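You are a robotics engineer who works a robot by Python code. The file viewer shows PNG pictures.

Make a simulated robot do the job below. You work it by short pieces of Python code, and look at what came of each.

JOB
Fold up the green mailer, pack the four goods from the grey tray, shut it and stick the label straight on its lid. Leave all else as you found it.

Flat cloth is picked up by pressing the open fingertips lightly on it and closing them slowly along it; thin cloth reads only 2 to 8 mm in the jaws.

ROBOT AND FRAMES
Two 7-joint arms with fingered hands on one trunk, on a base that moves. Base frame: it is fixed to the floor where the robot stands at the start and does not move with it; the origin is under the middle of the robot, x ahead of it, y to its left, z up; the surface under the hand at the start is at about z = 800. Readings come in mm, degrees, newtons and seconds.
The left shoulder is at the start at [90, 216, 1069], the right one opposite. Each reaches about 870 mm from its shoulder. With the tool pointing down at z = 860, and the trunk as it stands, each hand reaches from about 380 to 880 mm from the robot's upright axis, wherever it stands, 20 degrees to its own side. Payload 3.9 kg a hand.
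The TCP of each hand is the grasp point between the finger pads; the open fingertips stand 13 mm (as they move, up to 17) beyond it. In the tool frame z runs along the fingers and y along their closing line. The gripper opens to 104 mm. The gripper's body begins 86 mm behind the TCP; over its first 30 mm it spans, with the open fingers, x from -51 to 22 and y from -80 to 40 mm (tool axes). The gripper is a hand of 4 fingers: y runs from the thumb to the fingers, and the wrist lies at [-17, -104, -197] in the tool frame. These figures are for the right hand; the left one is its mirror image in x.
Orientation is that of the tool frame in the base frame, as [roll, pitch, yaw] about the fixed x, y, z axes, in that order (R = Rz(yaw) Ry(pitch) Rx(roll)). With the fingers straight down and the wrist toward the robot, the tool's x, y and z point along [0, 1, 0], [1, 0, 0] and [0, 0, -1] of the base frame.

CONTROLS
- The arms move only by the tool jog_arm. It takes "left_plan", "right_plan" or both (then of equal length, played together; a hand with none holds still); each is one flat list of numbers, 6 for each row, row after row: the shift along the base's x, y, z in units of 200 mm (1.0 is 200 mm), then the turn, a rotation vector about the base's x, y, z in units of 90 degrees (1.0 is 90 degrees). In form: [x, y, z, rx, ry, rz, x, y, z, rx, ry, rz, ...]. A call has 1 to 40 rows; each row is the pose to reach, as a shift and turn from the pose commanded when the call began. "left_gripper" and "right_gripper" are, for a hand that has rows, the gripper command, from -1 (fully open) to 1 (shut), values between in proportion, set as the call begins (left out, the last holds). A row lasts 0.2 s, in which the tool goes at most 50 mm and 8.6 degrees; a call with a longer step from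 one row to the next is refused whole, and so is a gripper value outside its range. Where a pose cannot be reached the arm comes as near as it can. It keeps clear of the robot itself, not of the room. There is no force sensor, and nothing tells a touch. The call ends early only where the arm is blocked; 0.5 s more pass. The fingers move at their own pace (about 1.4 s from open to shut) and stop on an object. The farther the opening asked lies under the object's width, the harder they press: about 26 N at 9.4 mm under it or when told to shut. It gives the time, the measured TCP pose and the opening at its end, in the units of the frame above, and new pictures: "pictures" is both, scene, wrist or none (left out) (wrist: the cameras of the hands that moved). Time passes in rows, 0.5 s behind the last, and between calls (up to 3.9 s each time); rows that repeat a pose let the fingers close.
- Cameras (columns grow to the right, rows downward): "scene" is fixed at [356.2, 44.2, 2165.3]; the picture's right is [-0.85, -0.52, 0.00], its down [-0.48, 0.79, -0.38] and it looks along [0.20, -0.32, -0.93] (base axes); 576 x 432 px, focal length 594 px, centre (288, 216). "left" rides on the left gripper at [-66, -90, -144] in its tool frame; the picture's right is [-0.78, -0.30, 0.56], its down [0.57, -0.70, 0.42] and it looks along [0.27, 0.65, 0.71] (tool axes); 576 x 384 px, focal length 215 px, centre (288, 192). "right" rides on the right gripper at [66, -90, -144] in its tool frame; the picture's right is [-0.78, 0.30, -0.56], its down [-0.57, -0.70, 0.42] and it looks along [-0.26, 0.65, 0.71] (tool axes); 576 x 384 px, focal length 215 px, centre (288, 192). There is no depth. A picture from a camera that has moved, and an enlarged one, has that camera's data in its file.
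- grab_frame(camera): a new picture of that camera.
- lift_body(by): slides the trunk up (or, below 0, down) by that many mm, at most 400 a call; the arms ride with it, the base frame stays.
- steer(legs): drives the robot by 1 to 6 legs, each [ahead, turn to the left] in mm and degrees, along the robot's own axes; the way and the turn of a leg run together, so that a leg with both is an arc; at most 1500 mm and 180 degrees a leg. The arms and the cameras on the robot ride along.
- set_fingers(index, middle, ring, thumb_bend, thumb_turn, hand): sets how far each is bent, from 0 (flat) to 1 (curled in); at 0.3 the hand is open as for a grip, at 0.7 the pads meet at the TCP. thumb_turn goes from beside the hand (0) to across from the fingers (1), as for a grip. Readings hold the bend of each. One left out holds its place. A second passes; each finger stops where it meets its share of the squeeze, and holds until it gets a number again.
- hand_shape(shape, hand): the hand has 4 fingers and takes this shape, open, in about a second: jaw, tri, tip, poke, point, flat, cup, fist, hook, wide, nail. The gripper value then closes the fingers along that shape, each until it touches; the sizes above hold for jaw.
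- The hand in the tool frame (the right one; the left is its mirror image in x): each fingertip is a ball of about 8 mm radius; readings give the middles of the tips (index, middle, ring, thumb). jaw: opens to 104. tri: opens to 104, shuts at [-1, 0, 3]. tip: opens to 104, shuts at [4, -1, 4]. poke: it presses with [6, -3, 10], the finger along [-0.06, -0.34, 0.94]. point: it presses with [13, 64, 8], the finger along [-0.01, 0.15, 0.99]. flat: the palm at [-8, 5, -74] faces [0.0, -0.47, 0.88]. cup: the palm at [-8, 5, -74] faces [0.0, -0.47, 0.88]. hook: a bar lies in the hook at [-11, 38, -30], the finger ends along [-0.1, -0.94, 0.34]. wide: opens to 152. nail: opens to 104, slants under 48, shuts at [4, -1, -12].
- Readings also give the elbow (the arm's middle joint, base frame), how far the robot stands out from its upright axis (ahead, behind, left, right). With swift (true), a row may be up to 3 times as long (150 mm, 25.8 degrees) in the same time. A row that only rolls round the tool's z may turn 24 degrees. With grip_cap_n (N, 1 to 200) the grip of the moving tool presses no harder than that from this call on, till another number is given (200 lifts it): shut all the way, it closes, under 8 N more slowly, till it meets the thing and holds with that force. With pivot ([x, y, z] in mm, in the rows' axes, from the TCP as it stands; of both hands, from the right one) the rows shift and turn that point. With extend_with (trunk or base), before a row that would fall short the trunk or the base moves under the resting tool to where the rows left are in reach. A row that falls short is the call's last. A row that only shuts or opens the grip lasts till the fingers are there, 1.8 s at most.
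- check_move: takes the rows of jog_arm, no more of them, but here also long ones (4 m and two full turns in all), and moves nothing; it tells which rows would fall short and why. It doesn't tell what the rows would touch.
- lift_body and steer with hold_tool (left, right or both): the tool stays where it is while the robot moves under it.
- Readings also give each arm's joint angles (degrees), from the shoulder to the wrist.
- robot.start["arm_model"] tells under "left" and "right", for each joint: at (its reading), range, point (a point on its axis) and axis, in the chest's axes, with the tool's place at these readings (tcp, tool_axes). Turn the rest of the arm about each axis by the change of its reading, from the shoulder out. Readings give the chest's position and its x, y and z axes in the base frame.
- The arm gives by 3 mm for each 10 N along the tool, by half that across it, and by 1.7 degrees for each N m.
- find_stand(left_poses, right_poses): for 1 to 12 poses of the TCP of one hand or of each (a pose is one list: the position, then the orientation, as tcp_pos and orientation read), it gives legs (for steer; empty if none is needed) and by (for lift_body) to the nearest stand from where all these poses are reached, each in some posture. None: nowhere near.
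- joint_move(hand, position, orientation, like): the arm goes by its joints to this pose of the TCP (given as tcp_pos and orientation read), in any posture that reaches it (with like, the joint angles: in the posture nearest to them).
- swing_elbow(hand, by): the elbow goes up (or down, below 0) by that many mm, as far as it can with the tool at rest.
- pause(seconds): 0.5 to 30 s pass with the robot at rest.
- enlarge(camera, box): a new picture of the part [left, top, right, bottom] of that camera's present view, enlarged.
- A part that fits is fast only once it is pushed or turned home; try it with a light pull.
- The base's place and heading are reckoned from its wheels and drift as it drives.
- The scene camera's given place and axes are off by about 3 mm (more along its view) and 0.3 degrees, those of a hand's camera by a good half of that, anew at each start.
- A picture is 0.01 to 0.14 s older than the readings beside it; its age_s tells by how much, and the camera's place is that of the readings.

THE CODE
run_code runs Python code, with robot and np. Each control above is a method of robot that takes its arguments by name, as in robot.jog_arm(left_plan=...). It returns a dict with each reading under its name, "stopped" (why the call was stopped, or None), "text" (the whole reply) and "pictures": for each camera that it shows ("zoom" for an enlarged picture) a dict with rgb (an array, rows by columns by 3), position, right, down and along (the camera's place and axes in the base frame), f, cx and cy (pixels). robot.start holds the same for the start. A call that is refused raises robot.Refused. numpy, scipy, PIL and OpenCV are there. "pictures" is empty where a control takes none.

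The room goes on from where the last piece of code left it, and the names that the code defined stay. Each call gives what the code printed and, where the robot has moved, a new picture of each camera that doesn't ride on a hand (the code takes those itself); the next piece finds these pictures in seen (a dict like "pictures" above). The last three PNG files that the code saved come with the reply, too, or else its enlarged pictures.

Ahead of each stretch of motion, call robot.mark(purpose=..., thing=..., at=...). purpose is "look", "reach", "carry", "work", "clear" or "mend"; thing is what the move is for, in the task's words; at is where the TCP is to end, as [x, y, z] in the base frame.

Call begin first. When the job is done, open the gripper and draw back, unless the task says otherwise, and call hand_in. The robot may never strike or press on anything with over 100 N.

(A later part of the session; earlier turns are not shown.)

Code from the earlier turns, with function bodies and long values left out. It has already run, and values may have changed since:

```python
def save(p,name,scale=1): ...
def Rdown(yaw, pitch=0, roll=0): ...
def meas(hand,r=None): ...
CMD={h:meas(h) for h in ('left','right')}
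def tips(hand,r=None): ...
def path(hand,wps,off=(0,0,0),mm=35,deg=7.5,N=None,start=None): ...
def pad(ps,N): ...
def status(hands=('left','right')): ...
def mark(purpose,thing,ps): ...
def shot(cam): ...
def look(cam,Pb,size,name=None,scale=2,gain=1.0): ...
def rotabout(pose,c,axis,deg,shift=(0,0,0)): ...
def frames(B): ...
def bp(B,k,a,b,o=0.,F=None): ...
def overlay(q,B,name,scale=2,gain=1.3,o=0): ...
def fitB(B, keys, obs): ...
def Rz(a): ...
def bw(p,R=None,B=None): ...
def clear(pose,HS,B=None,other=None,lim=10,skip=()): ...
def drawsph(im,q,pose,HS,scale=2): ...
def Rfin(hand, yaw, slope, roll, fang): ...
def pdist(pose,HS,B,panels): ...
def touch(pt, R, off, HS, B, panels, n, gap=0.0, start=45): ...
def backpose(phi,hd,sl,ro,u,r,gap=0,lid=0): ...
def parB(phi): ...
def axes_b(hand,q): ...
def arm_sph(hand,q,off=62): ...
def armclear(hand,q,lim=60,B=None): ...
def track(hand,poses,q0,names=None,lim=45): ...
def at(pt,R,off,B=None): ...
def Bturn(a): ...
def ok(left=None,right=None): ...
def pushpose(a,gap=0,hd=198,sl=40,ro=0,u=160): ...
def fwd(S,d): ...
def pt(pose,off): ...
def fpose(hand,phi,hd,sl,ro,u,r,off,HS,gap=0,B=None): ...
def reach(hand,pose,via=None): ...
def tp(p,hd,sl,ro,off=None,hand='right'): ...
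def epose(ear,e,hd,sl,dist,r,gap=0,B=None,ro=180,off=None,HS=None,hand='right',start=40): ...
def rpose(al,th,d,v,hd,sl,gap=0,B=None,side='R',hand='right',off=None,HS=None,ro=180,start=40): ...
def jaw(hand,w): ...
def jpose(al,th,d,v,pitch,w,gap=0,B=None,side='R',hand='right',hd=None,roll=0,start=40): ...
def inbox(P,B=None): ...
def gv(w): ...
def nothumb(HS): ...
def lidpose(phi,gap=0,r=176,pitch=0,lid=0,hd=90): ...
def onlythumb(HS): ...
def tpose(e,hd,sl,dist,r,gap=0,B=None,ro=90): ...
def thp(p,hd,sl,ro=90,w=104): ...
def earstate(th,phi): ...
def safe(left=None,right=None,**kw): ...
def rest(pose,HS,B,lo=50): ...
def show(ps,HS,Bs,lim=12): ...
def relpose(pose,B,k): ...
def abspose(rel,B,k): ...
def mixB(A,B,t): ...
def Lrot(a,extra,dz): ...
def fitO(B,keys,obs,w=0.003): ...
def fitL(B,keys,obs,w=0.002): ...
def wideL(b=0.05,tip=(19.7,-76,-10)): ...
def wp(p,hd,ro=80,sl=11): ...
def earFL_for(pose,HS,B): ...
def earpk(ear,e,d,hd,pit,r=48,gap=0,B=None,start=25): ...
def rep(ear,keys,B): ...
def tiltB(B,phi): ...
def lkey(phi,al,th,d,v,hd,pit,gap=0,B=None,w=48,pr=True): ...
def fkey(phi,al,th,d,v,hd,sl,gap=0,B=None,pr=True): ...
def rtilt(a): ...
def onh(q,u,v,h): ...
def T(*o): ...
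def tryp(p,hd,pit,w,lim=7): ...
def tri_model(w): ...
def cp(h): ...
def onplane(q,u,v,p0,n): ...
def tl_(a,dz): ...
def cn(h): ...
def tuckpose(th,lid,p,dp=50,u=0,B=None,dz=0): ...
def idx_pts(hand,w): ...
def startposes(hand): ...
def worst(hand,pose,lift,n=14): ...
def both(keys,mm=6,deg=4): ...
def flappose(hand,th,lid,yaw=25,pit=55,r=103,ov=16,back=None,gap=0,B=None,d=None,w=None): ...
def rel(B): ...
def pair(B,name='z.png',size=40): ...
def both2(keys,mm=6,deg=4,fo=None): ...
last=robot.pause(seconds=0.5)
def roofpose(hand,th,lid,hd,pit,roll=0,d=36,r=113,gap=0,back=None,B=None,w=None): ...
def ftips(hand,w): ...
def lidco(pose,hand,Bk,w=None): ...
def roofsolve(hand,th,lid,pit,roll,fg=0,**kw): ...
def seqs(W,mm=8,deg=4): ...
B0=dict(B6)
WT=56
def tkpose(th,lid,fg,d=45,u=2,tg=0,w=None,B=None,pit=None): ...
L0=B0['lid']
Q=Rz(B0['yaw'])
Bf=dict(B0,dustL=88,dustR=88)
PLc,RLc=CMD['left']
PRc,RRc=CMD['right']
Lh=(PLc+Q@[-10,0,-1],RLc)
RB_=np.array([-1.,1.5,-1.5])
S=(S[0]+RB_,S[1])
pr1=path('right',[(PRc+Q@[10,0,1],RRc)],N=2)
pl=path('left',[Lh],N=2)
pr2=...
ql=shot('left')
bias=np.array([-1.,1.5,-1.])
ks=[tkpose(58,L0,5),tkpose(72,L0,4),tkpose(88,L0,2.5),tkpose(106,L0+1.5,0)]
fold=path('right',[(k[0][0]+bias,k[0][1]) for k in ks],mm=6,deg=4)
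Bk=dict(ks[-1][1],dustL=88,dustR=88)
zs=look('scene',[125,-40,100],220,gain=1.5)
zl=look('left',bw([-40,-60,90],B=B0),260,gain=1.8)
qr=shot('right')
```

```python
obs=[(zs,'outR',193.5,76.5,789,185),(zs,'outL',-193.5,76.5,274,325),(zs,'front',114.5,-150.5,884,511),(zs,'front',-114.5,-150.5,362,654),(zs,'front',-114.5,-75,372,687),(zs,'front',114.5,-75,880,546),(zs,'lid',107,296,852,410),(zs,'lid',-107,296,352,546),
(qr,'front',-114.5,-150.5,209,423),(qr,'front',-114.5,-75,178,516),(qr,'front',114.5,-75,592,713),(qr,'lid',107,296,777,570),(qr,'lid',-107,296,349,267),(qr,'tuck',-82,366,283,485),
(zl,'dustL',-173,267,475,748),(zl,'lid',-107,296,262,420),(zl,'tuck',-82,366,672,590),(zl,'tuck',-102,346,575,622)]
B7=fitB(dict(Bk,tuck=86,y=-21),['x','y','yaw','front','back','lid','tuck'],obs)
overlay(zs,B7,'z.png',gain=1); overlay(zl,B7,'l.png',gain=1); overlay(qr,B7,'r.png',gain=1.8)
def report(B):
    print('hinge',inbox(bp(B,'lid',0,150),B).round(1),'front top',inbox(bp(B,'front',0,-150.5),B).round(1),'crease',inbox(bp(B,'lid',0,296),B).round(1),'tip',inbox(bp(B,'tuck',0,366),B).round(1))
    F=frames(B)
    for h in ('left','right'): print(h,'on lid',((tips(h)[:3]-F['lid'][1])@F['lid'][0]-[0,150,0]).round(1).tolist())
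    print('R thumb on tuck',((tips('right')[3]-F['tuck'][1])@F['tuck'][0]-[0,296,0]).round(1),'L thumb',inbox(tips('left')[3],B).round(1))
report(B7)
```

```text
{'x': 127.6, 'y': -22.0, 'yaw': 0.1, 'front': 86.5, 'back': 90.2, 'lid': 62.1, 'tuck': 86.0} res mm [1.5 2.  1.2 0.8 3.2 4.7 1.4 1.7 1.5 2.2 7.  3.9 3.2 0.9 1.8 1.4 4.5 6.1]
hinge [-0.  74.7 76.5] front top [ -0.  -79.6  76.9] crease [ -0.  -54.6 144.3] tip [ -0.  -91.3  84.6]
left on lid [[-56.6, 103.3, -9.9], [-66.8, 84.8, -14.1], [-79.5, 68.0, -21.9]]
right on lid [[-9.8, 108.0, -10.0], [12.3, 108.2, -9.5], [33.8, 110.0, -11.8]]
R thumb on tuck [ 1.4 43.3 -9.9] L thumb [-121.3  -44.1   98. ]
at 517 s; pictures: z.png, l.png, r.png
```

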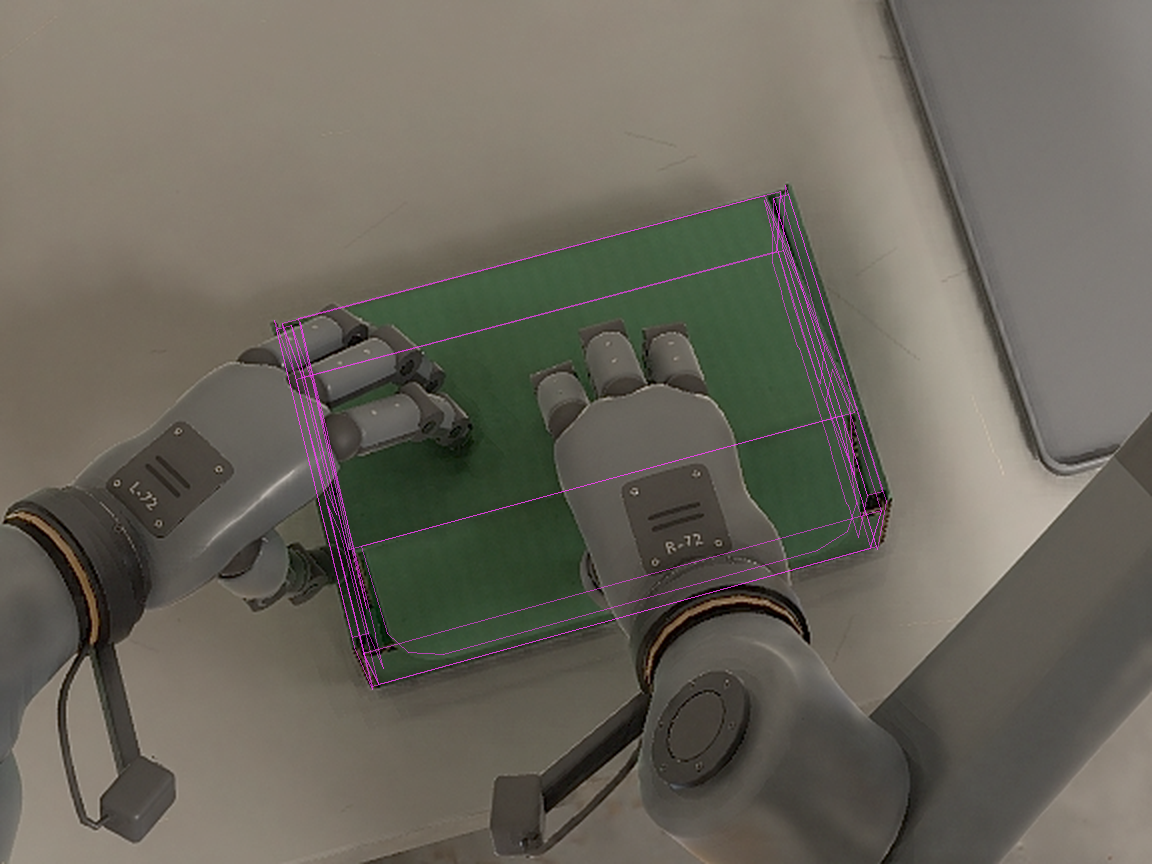

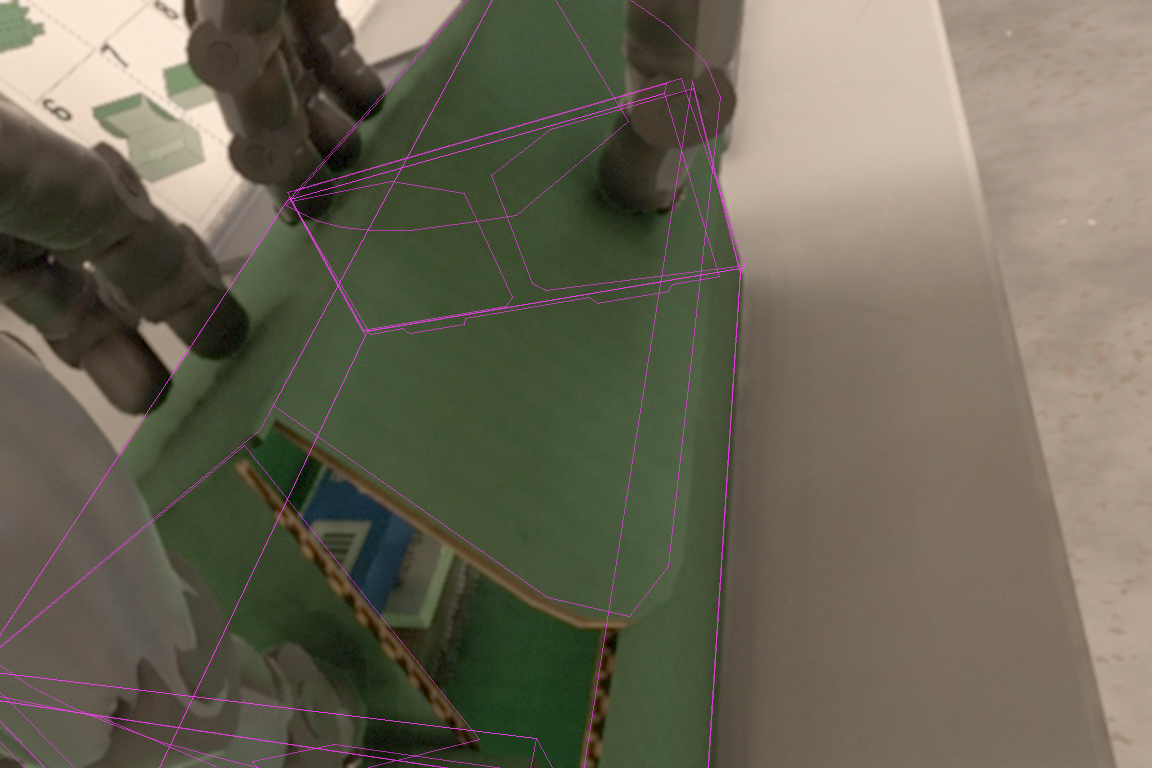

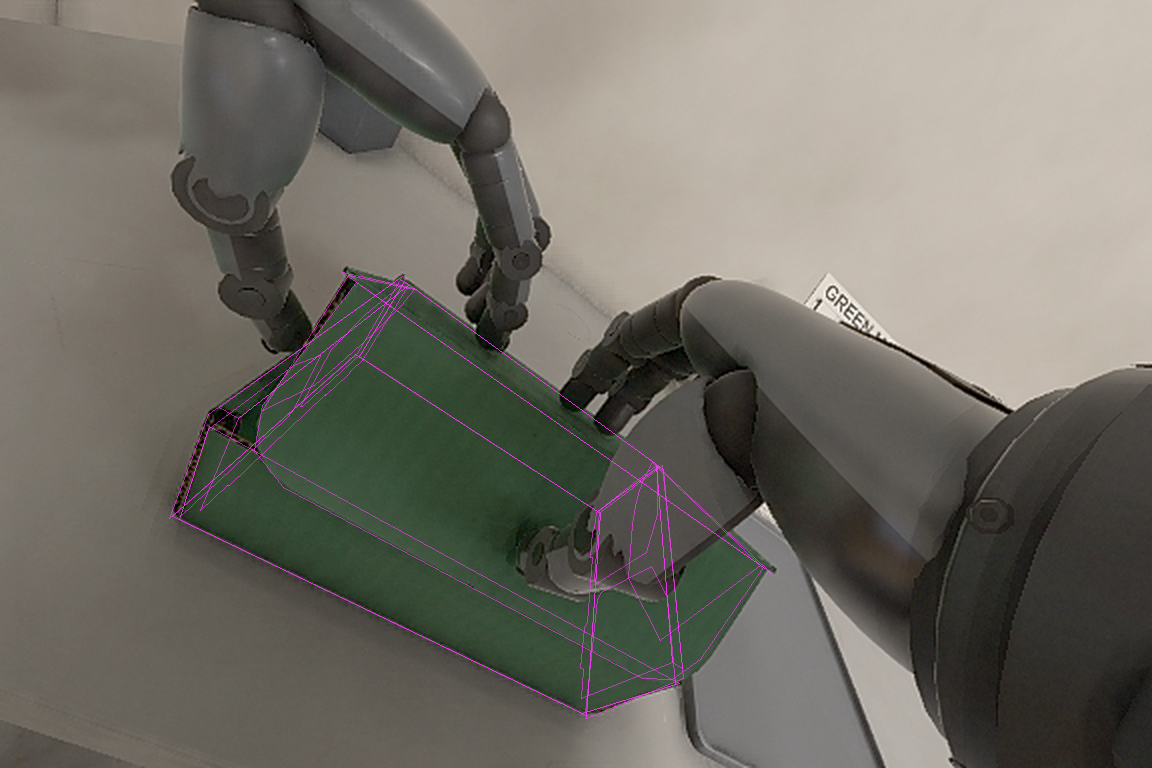

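```python
B0=dict(B7); BX=dict(B7); Q=Rz(B0['yaw'])
HL=jaw('left',104)[0]; IT=np.array([-12.,59,3])
def stop(gap,u=-36,h=58,hd=36,pit=-14):
    R=Q@Rdown(hd,pit); return (bw([u,84.5+gap,h],B=B0)-R@IT,R)
for g in (0,2,4,6): print(g,clear(stop(g),HL,B0,lim=10,other=(CMD['right'],jaw('right',56)[0])))
P,R=CMD['left']; S1=stop(3)
pl=path('left',[(P+Q@[-22,6,14],R),(stop(14)[0]+Q@[-12,-18,52],Q@Rdown(35,-2)),(stop(12)[0]+[0,0,22],S1[1]),stop(9),S1],mm=20,deg=6.5)
for i,p in enumerate(pl):
    w=min(104,62+15*(i+1)); print(inbox(p[0]).round(),clear(p,jaw('left',w)[0],B0,lim=8,other=(CMD['right'],jaw('right',56)[0])))
print(ok(pl,None)); track('left',pl[::3]+[pl[-1]],last['left_joint angles']);
```

```text
0 {'index/back': -3, 'indextip/back': 0, 'index/lid': -3}
2 {'index/back': -1, 'indextip/back': 2, 'index/lid': -1}
4 {'index/back': 1, 'indextip/back': 4, 'index/lid': 1}
6 {'index/back': 3, 'indextip/back': 6, 'index/lid': 3}
[-107.  -19.  128.] {}
[-113.   -9.  132.] {}
[-110.    5.  131.] {}
[-107.   20.  130.] {}
[-105.   35.  129.] {}
[-102.   50.  128.] {}
[-97.  61. 119.] {}
[-92.  69. 104.] {}
[-89.  72.  87.] {}
[-89.  64.  75.] {'index/back': 0, 'indextip/back': 3, 'index/lid': 0}
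every row is in reach
0 0.0 [ 14.  66. -55.  85. -24.  43.  72.] elb [-204. -391.  430.] wr [-155.  -98.  254.] {}
1 0.0 [ 31.  69. -69.  86. -38.  33.  90.] elb [-209. -340.  465.] wr [-116.  -53.  299.] {}
2 0.0 [ 52.  62. -84.  79. -65.  32. 124.] elb [-183. -264.  493.] wr [-50.   3. 324.] {}
3 0.0 [ 51.  52. -80.  70. -81.  39. 135.] elb [-153. -239.  461.] wr [-15.  24. 291.] {}
4 0.0 [ 51.  52. -80.  70. -81.  39. 135.] elb [-153. -239.  461.] wr [-15.  24. 291.] {}
at 517 s; pictures: scene
```

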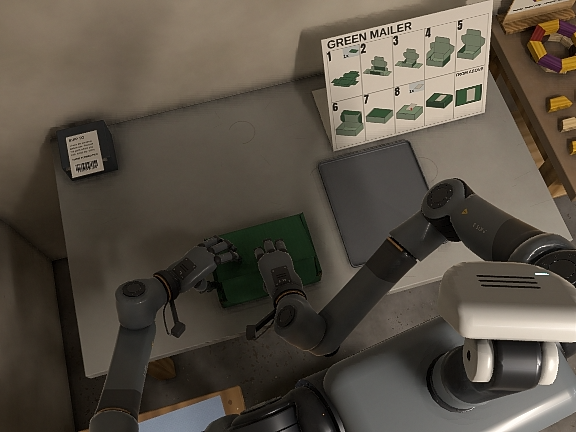

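```python
mark('reach','back wall of the mailer',pl)
safe(pl,None,lg=-1.0)
cur=tkpose(86,B0['lid'],0,d=43.3,u=1.4)[0]; bias=CMD['right'][0]-cur[0]; print(bias.round(1))
ks=[tkpose(89,59,1,d=43.3,u=1.4,B=dict(B0,y=B0['y']+2)),tkpose(97,58,1.5,d=43.3,u=1.4,B=dict(B0,y=B0['y']+3.5)),tkpose(105,58,1.5,d=43.3,u=1.4,B=dict(B0,y=B0['y']+4))]
fold=path('right',[(k[0][0]+bias,k[0][1]) for k in ks],mm=4,deg=3)
print([k[2] for k in ks],[p[0].round(1).tolist() for p in fold])
mark('work','tuck flap of the mailer',fold)
safe(None,fold)
Bk=dict(ks[-1][1])
zs=look('scene',[125,-30,100],200,gain=1.6); overlay(zs,Bk,'z.png',gain=1)
ql=shot('left'); overlay(ql,Bk,'l.png',gain=1.6); zr=look('right',bw([-60,-75,85],B=B0),260,gain=1.9); overlay(zr,Bk,'r.png',gain=1)
```

```text
["left joints allow a turn about the tool's z of: [70.0, -10.0]"]
left tcp [38.4 42.1 74.2] err [-0.2  0.3 -1. ] rot 0.2 w 95.4 q [ 53.  52. -82.  70. -79.  38. 135.] elb [-153. -239.  462.]
   tips [[91.1, 65.9, 57.1], [77.5, 84.1, 55.9], [65.6, 104.6, 59.1], [-9.7, 7.4, 87.8]] tool [[-11.7, 59.0, 2.9], [11.0, 59.0, 4.2], [34.6, 60.6, 0.5], [0.2, -60.9, 1.2]] bend [0.31, 0.3, 0.3, 0.35, 0.97]
[-1.8  3.2 -2. ]
[17.91185087724533, 18.6991339135899, 18.84816013579198] [[127.2, -68.4, 127.6], [127.2, -65.8, 130.2], [127.2, -62.6, 130.9], [127.2, -58.9, 130.5], [127.2, -55.6, 128.9], [127.2, -52.5, 127.1]]
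["right joints allow a turn about the tool's z of: [50.0, -200.0]"]
right tcp [127.  -56.5 129.6] err [-0.2 -4.   2.5] rot 1.5 w 56.1 q [  54.   14. -104.   97.   -1.  -96.  122.] elb [ 468. -130.  387.]
   tips [[115.7, -20.9, 136.9], [137.8, -21.1, 136.5], [159.4, -21.2, 139.3], [127.4, -92.4, 116.4]] tool [[10.7, 36.3, 3.9], [-11.4, 35.7, 4.1], [-32.9, 36.1, 1.3], [0.1, -38.2, 1.7]] bend [0.48, 0.49, 0.49, 0.5, 1.0]
at 522 s; pictures: scene, z.png, l.png, r.png
```

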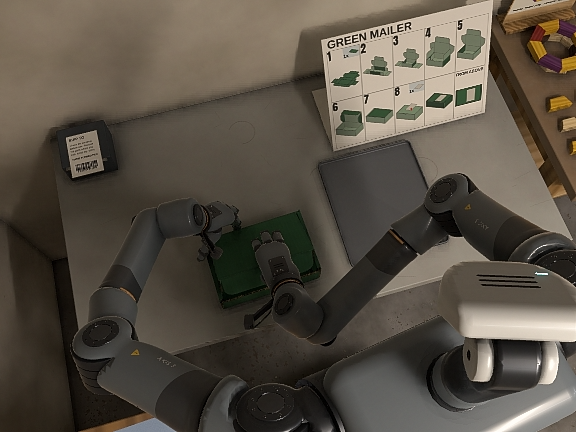

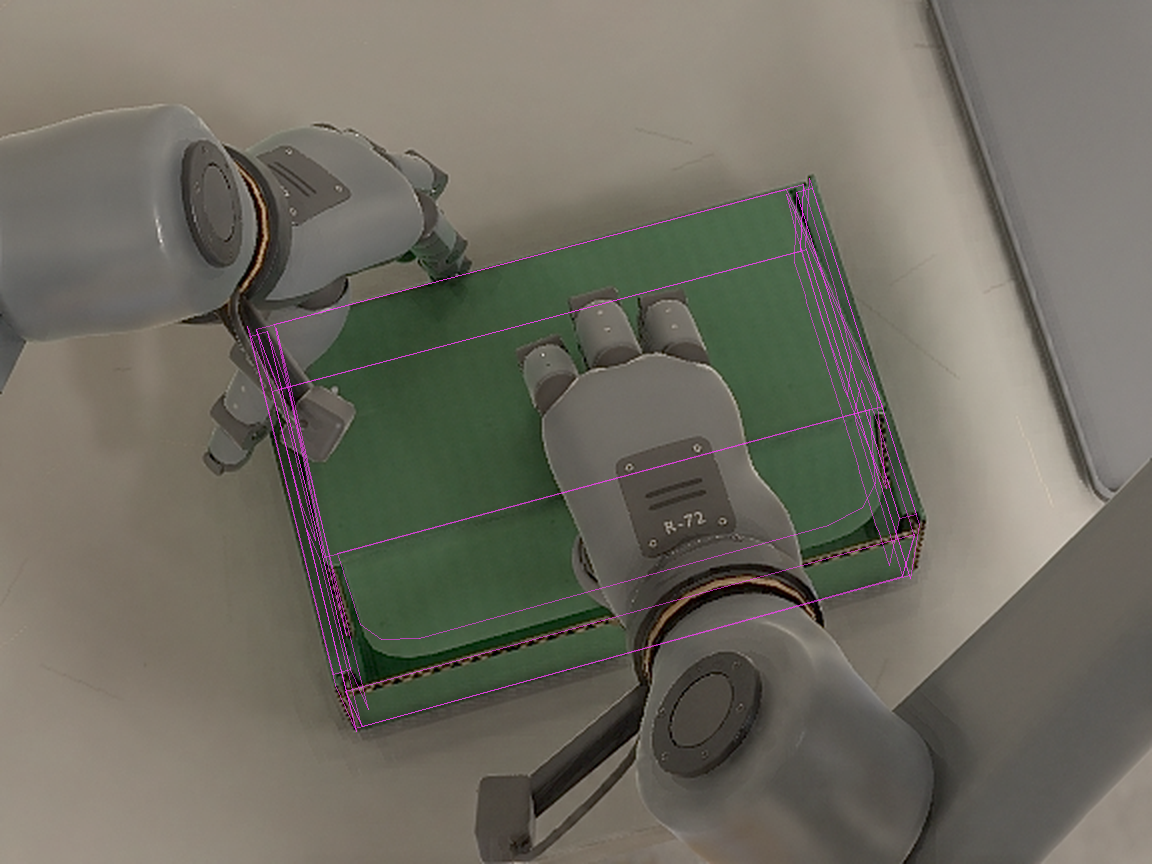

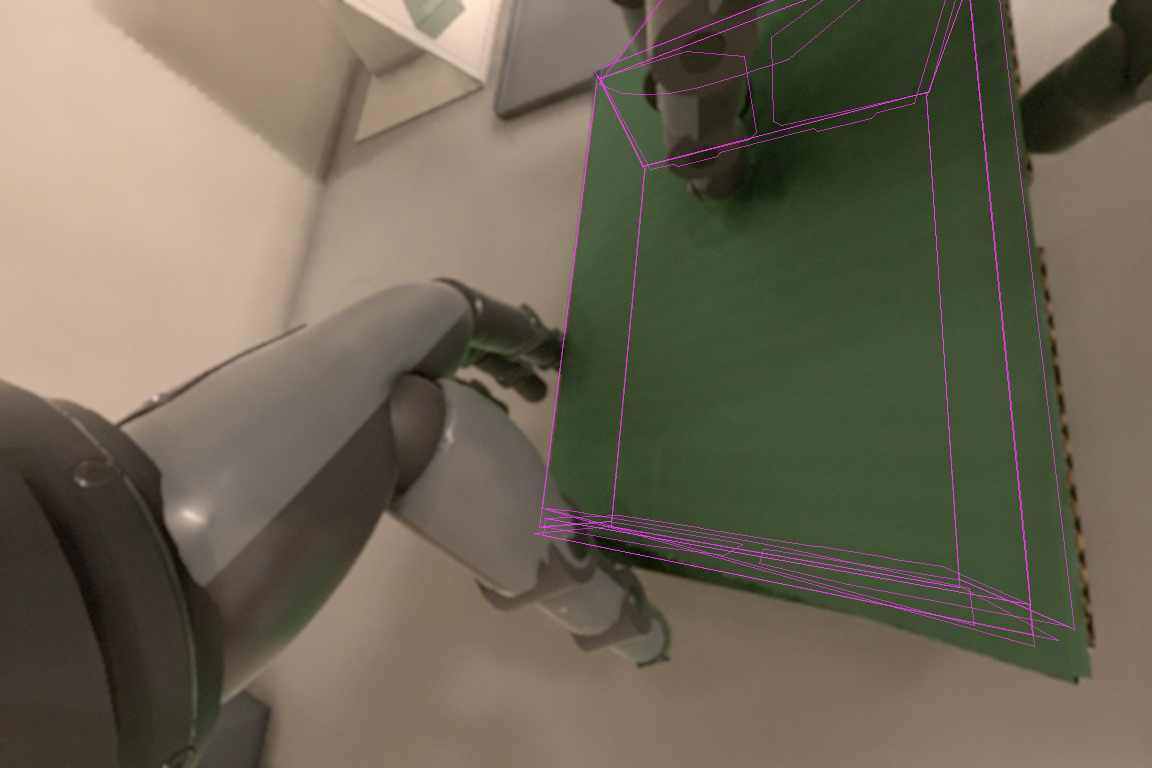

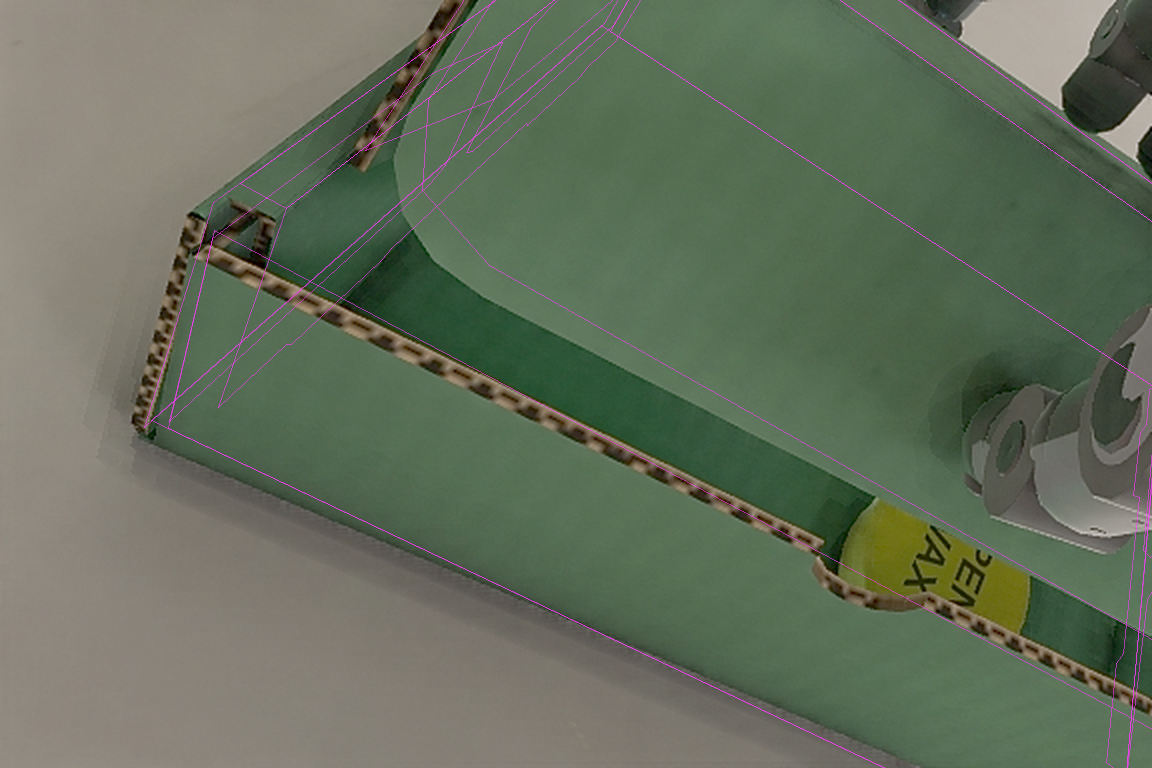

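```python
obs=[(zs,'outR',193.5,76.5,812,176),(zs,'front',114.5,-150.5,918,532),(zs,'front',-114.5,-150.5,345,692),(zs,'front',-114.5,-75,356,728),(zs,'front',114.5,-75,914,570),(zs,'lid',107,296,882,407),(zs,'lid',-107,296,331,557),(zs,'tuck',-82,366,412,657),
(zr,'front',-114.5,-150.5,200,252),(zr,'front',-114.5,-75,155,432),(zr,'tuck',-82,366,485,298),(zr,'tuck',-96,360,425,252),(zr,'tuck',-102,346,395,170),(zr,'dustL',-173,267,360,166),(ql,'lid',-107,296,1090,675)]
B8=fitB(dict(Bk,tuck=98),['x','y','yaw','front','back','lid','tuck'],obs); report(B8)
overlay(zs,B8,'z.png',gain=1); overlay(zr,B8,'r.png',gain=1)
for th in (98,101,104,107): 
    Bt=dict(B8,tuck=th); print(th,np.linalg.norm(bp(Bt,'tuck',0,366,-1.2)-bp(Bt,'lid',0,150)).round(1),np.linalg.norm(bp(Bt,'front',0,-150.5,1.2)-bp(Bt,'lid',0,150)).round(1),inbox(bp(Bt,'tuck',0,366),Bt).round(1))
```

```text
{'x': 127.6, 'y': -18.3, 'yaw': 0.9, 'front': 85.9, 'back': 92.1, 'lid': 56.3, 'tuck': 102.5} res mm [2.3 0.5 2.8 4.2 4.4 1.6 4.4 5.7 1.6 3.3 3.5 7.5 7.4 2.6 5.3]
hinge [-0.  72.2 76.4] front top [ -0.  -80.4  76.8] crease [ -0.  -52.2 152.8] tip [ -0.  -75.1  86.7]
left on lid [[-35.3, -21.3, 9.8], [-48.7, -37.6, 1.3], [-60.3, -53.6, -12.3]]
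right on lid [[-11.9, 95.2, -12.5], [10.2, 95.4, -11.9], [31.7, 97.3, -14.0]]
R thumb on tuck [-1.3 41.5 -8.8] L thumb [-136.8   28.    87.8]
98 154.0 151.4 [ -0.  -80.2  88.7]
101 150.5 151.4 [ -0.  -76.8  87.3]
104 147.0 151.4 [ -0.  -73.3  86.1]
107 143.4 151.4 [ -0.  -69.8  85.1]
at 522 s; pictures: z.png, r.png
```

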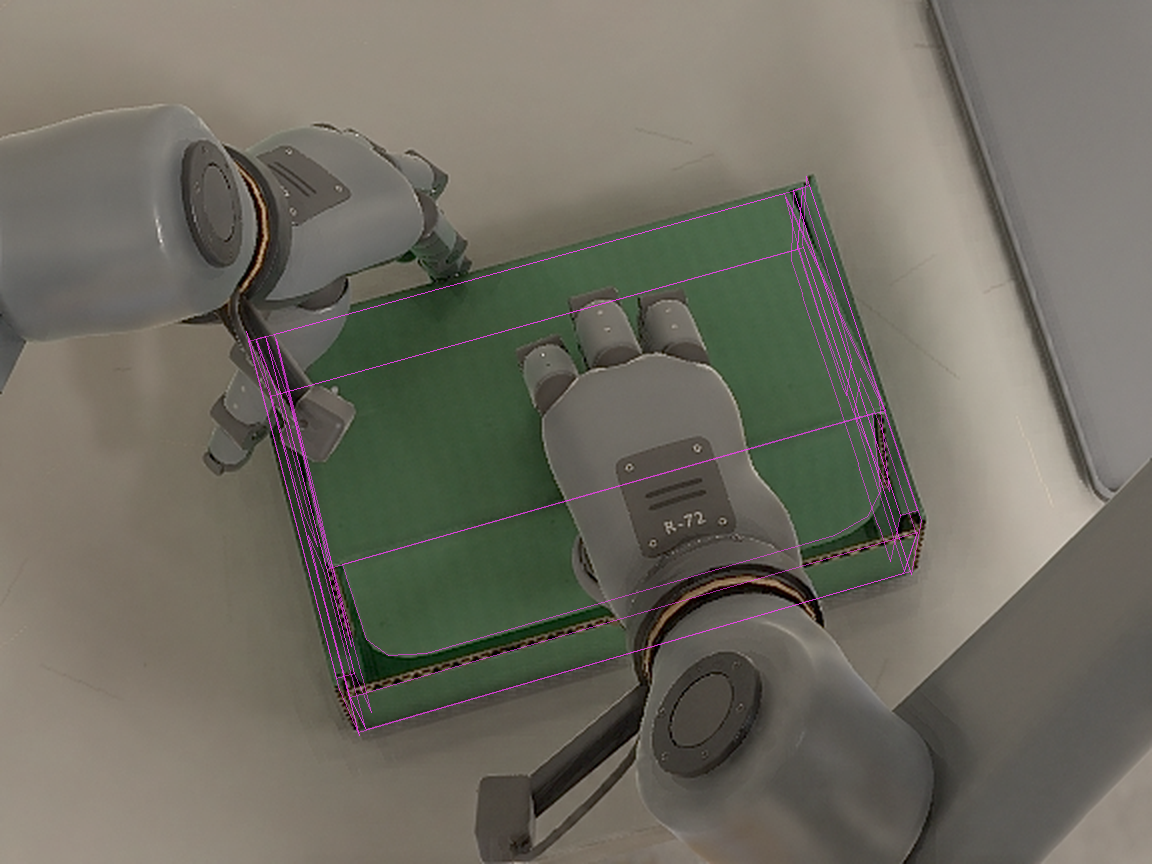

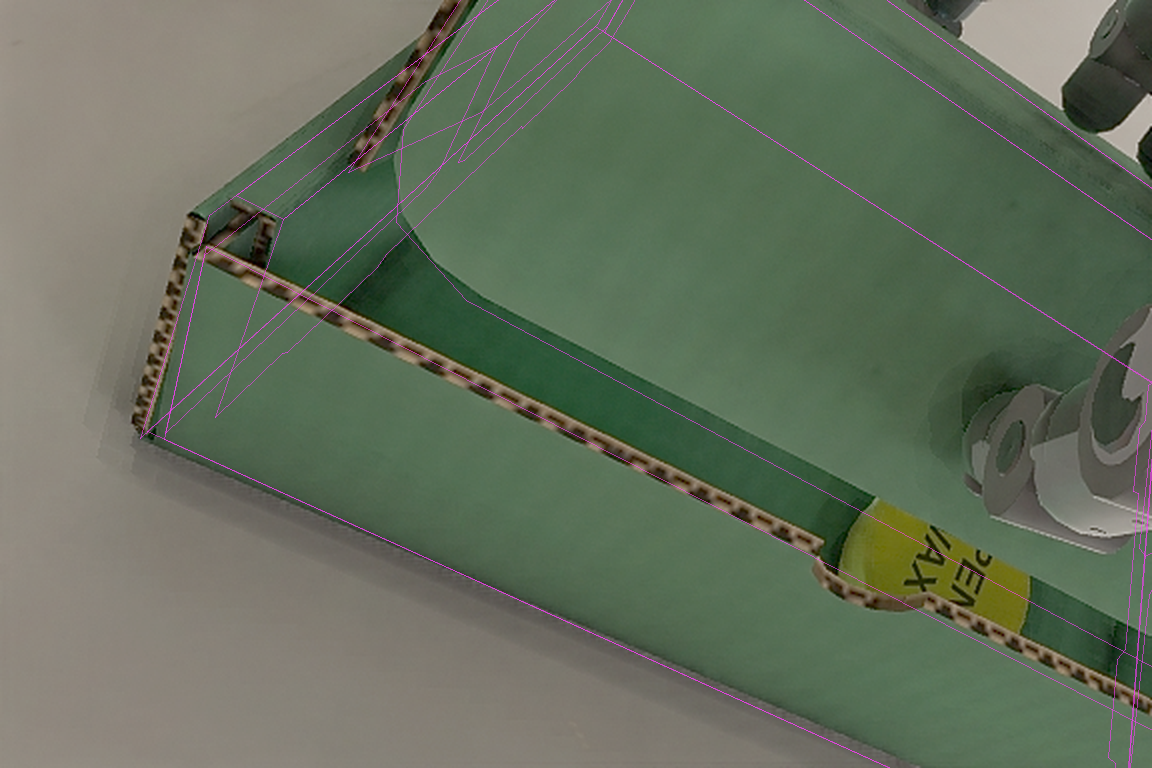

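```python
B0=dict(B8); BX=dict(B8); Q=Rz(B0['yaw'])
hinge=bp(B0,'lid',0,150); ax=Q@[1,0,0]
p0=(CMD['right'][0]+Q@[0,3,-1],CMD['right'][1])
ps=[p0]+[rotabout(p0,hinge,ax,a) for a in (2.5,5,7.5,10,12)]
for a,p in zip((0,2.5,5,7.5,10,12),ps):
    pm=(p[0]+[0,-4,2.5],p[1]); print(a,inbox(p[0]).round(1),inbox(pm[0]+pm[1]@[0,-38,2]).round(1),clear(pm,jaw('right',56)[0],dict(B0,lid=B0['lid']+a,tuck=106),lim=6,skip=('tuck','lid')))
mark('work','lid of the mailer',ps)
safe(None,ps)
Bk=dict(B0,lid=B0['lid']+11,tuck=105)
zs=look('scene',[125,-30,100],200,gain=1.6); overlay(zs,Bk,'z.png',gain=1)
zr=look('right',bw([-50,-75,85],B=B0),300,gain=1.9); overlay(zr,Bk,'r.png',gain=1)
```

```text
0 [ -0.9 -31.1 126.1] [ -1.5 -70.5 114.4] {}
2.5 [ -0.9 -33.2 121.5] [ -1.5 -71.9 108.3] {}
5 [ -0.9 -35.1 116.9] [ -1.5 -73.  102.2] {}
7.5 [ -0.9 -36.7 112.2] [ -1.5 -73.9  96. ] {}
10 [ -0.9 -38.2 107.4] [ -1.5 -74.5  89.8] {'thumbtip/front': 6}
12 [ -0.9 -39.2 103.5] [ -1.5 -74.8  84.8] {'thumbtip/front': 2}
["right joints allow a turn about the tool's z of: [50.0, -180.0]"]
right tcp [128.  -61.5 106.6] err [ 0.8 -4.   3.1] rot 1.3 w 55.6 q [  52.    8. -112.   87.  -10. -100.  129.] elb [ 446. -146.  370.]
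   tips [[116.9, -28.2, 121.2], [139.0, -28.3, 120.7], [160.6, -29.1, 123.3], [128.8, -91.0, 86.5]] tool [[10.7, 36.3, 3.9], [-11.4, 35.7, 4.1], [-32.9, 36.1, 1.3], [-0.4, -35.6, 2.8]] bend [0.48, 0.49, 0.49, 0.49, 1.0]
at 525 s; pictures: scene, z.png, r.png
```

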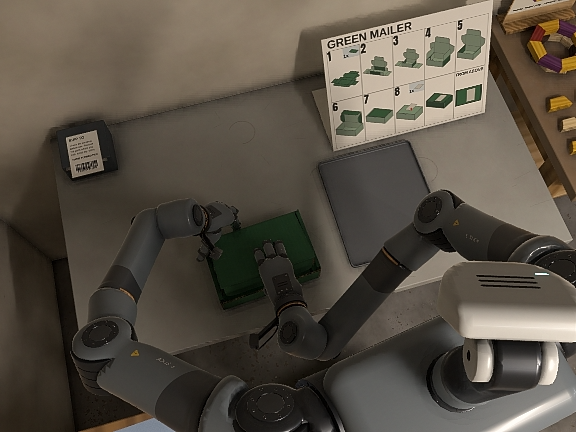

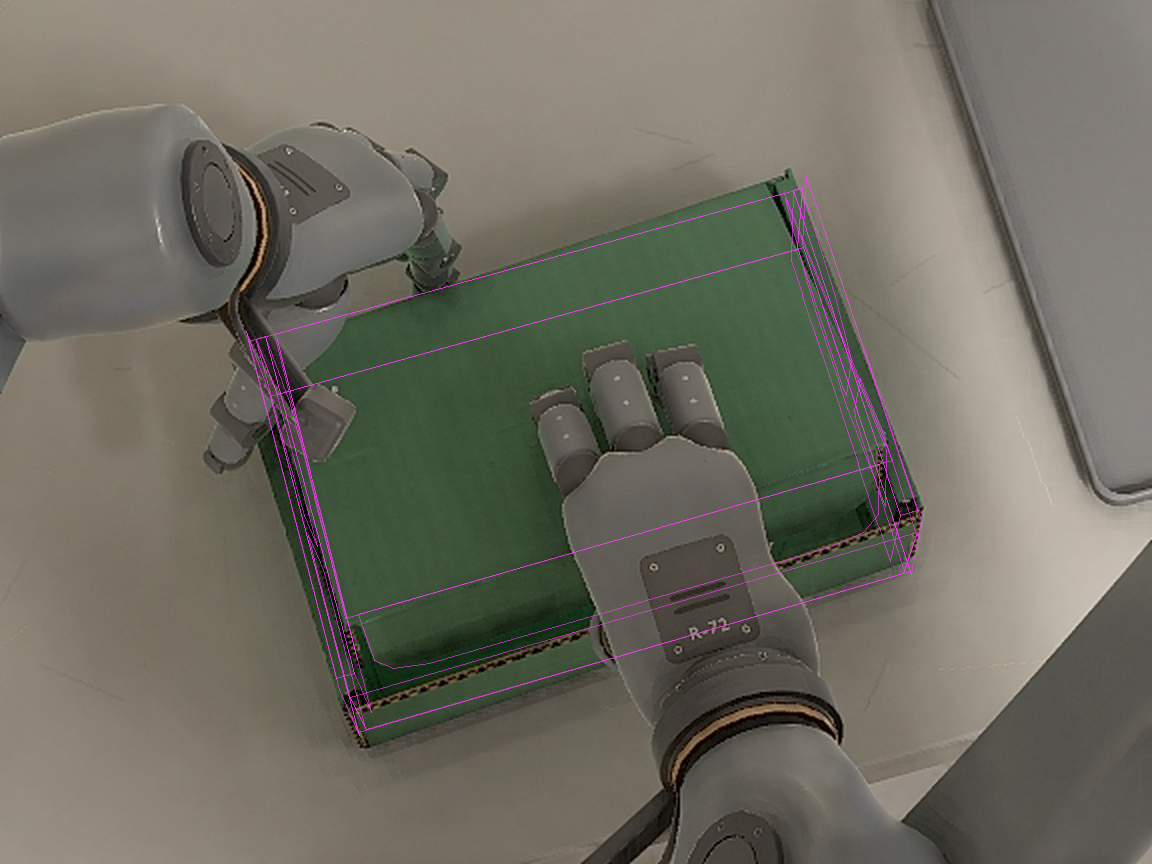

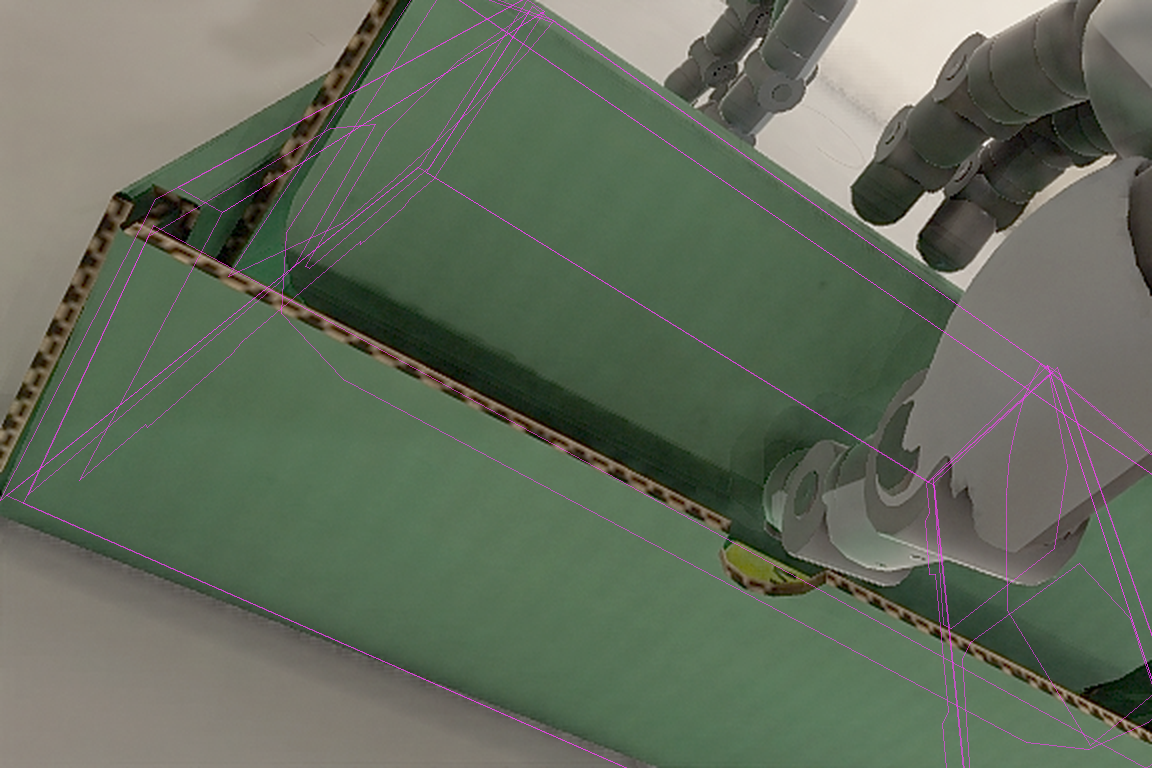

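```python
obs=[(zs,'outR',193.5,76.5,790,170),(zs,'front',114.5,-150.5,915,513),(zs,'front',-114.5,-150.5,352,712),(zs,'front',-114.5,-75,366,746),(zs,'front',114.5,-75,913,553),(zs,'lid',107,296,880,440),(zs,'lid',-107,296,348,622),(zr,'front',-114.5,-150.5,130,228)]
B9=fitB(dict(Bk,back=90,yaw=3.5),['x','y','yaw','lid'],obs); report(B9)
B0=dict(B9); BX=dict(B9); Q=Rz(B0['yaw'])
FTm=np.array([-11.4,35.7,4.1]); P,R=CMD['right']; Pm,Rm=meas('right')
cur=Pm+Rm@FTm; biasR=(P+R@FTm)-cur; F=frames(B0); lc=(cur-F['lid'][1])@F['lid'][0]; print(lc.round(1),biasR.round(1))
def press(lid,pit,dz=0):
    c=bp(dict(B0,lid=lid),'lid',lc[0],lc[1],-9.3)+biasR*[1,.6,.8]+[0,0,dz]; Rr=Q@Rdown(90,pit); return (c-Rr@FTm,Rr)
L9=B0['lid']
ks=[press(L9+1,21),press(L9+5,11),press(L9+12,0),press(86,-6),press(90.5,-9)]
pr=path('right',ks,off=(0,0,0),mm=6,deg=5)
for k,l in zip(ks,(L9+1,L9+5,L9+12,86,90.5)):
    pm=(k[0]-biasR*[1,.6,.8],k[1]); print(inbox(pm[0]+pm[1]@[0,-36,3]).round(1),clear(pm,jaw('right',56)[0],dict(B0,lid=l,tuck=97 if l<80 else 90),lim=6))
PL,RL=CMD['left']
pl=pad([(PL,RL)],2)+path('left',[(PL+[-6,12,14],RL),(PL+[-20,18,70],RL),(PL+[-60,20,105],Rdown(42,-4))],mm=20)
print([clear(p,jaw('left',104)[0],B0,lim=5,other=(pr[min(i,len(pr)-1)],jaw('right',56)[0])) for i,p in enumerate(pl)],len(pl),len(pr))
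mark('work','lid of the mailer',pr)
safe(pl,pr)
Bk=dict(B0,lid=90,tuck=88)
zs=look('scene',[125,-30,80],200,gain=1.6); overlay(zs,Bk,'z.png',gain=1)
qr=shot('right'); save(dict(qr,rgb=(255*(qr['rgb']/255.)**(1/1.8)).astype(np.uint8)),'r.png',2)
ql=shot('left'); save(dict(ql,rgb=(255*(ql['rgb']/255.)**(1/1.5)).astype(np.uint8)),'l.png',2)
```

```text
{'x': 124.4, 'y': -17.8, 'yaw': 3.7, 'lid': 69.4} res mm [2.1 1.9 2.  2.8 6.  1.7 0.8 3.3]
hinge [-0.  75.  76.5] front top [  0.  -80.4  76.8] crease [  0.  -61.6 127.9] tip [ -0.  -68.5  58.3]
left on lid [[-35.1, -11.8, 14.2], [-39.4, -35.2, 7.0], [-50.0, -53.9, -3.6]]
right on lid [[-8.2, 95.2, -12.0], [13.9, 96.5, -10.9], [35.3, 99.4, -12.6]]
R thumb on tuck [-0.3 42.3 -7.6] L thumb [-131.    34.2   89.5]
[ 13.9 246.5 -10.9] [-0.4  3.6 -2.4]
[  2.5 -80.1  93. ] {'indextip/lid': 0, 'middletip/lid': 1, 'ringtip/lid': 2, 'thumbtip/tuck': 1}
[  2.5 -86.   98.8] {'indextip/lid': 0, 'middletip/lid': 1, 'ringtip/lid': 3}
[  2.5 -90.7 101.3] {'indextip/lid': 0, 'middletip/lid': 0, 'ringtip/lid': 3}
[  2.5 -91.8 101.1] {'indextip/lid': 0, 'middle/lid': 6, 'middletip/lid': 0, 'ringtip/lid': 3}
[  2.5 -92.2  97.3] {'indextip/lid': 0, 'middle/lid': 5, 'middletip/lid': 0, 'ringtip/lid': 3}
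[{'index/back': -3, 'indextip/back': 0, 'index/lid': -2}, {'index/back': -3, 'indextip/back': 0, 'index/lid': -2}, {}, {}, {}, {}, {}, {}, {}] 9 9
["left joints allow a turn about the tool's z of: [320.0, -20.0]", "right joints allow a turn about the tool's z of: [90.0, -170.0]"]
left tcp [-22.7  61.1 179.3] err [-1.3 -0.7 -0.9] rot 0.2 w 96.2 q [ 50.  68. -72.  80. -67.  39. 128.] elb [-202. -289.  507.]
   tips [[25.6, 88.5, 171.3], [13.4, 108.5, 170.8], [-1.0, 127.2, 174.4], [-68.0, 20.5, 182.6]] tool [[-12.0, 54.6, 4.0], [11.0, 59.0, 4.2], [34.6, 60.6, 0.5], [0.2, -60.9, 1.2]] bend [0.32, 0.3, 0.3, 0.35, 0.97]
right tcp [130.5 -72.8  95.7] err [ 0.4 -1.3  3.1] rot 0.9 w 54.9 q [ 53.  19. -95.  99.  23. -81. 109.] elb [ 490. -125.  395.]
   tips [[117.1, -38.6, 86.0], [139.5, -39.0, 86.2], [160.6, -35.1, 88.3], [133.6, -108.3, 98.7]] tool [[10.7, 36.3, 3.9], [-11.6, 34.2, 3.9], [-32.9, 36.1, 1.3], [-0.4, -35.6, 2.8]] bend [0.49, 0.49, 0.49, 0.49, 1.0]
at 529 s; pictures: scene, z.png, r.png, l.png
```

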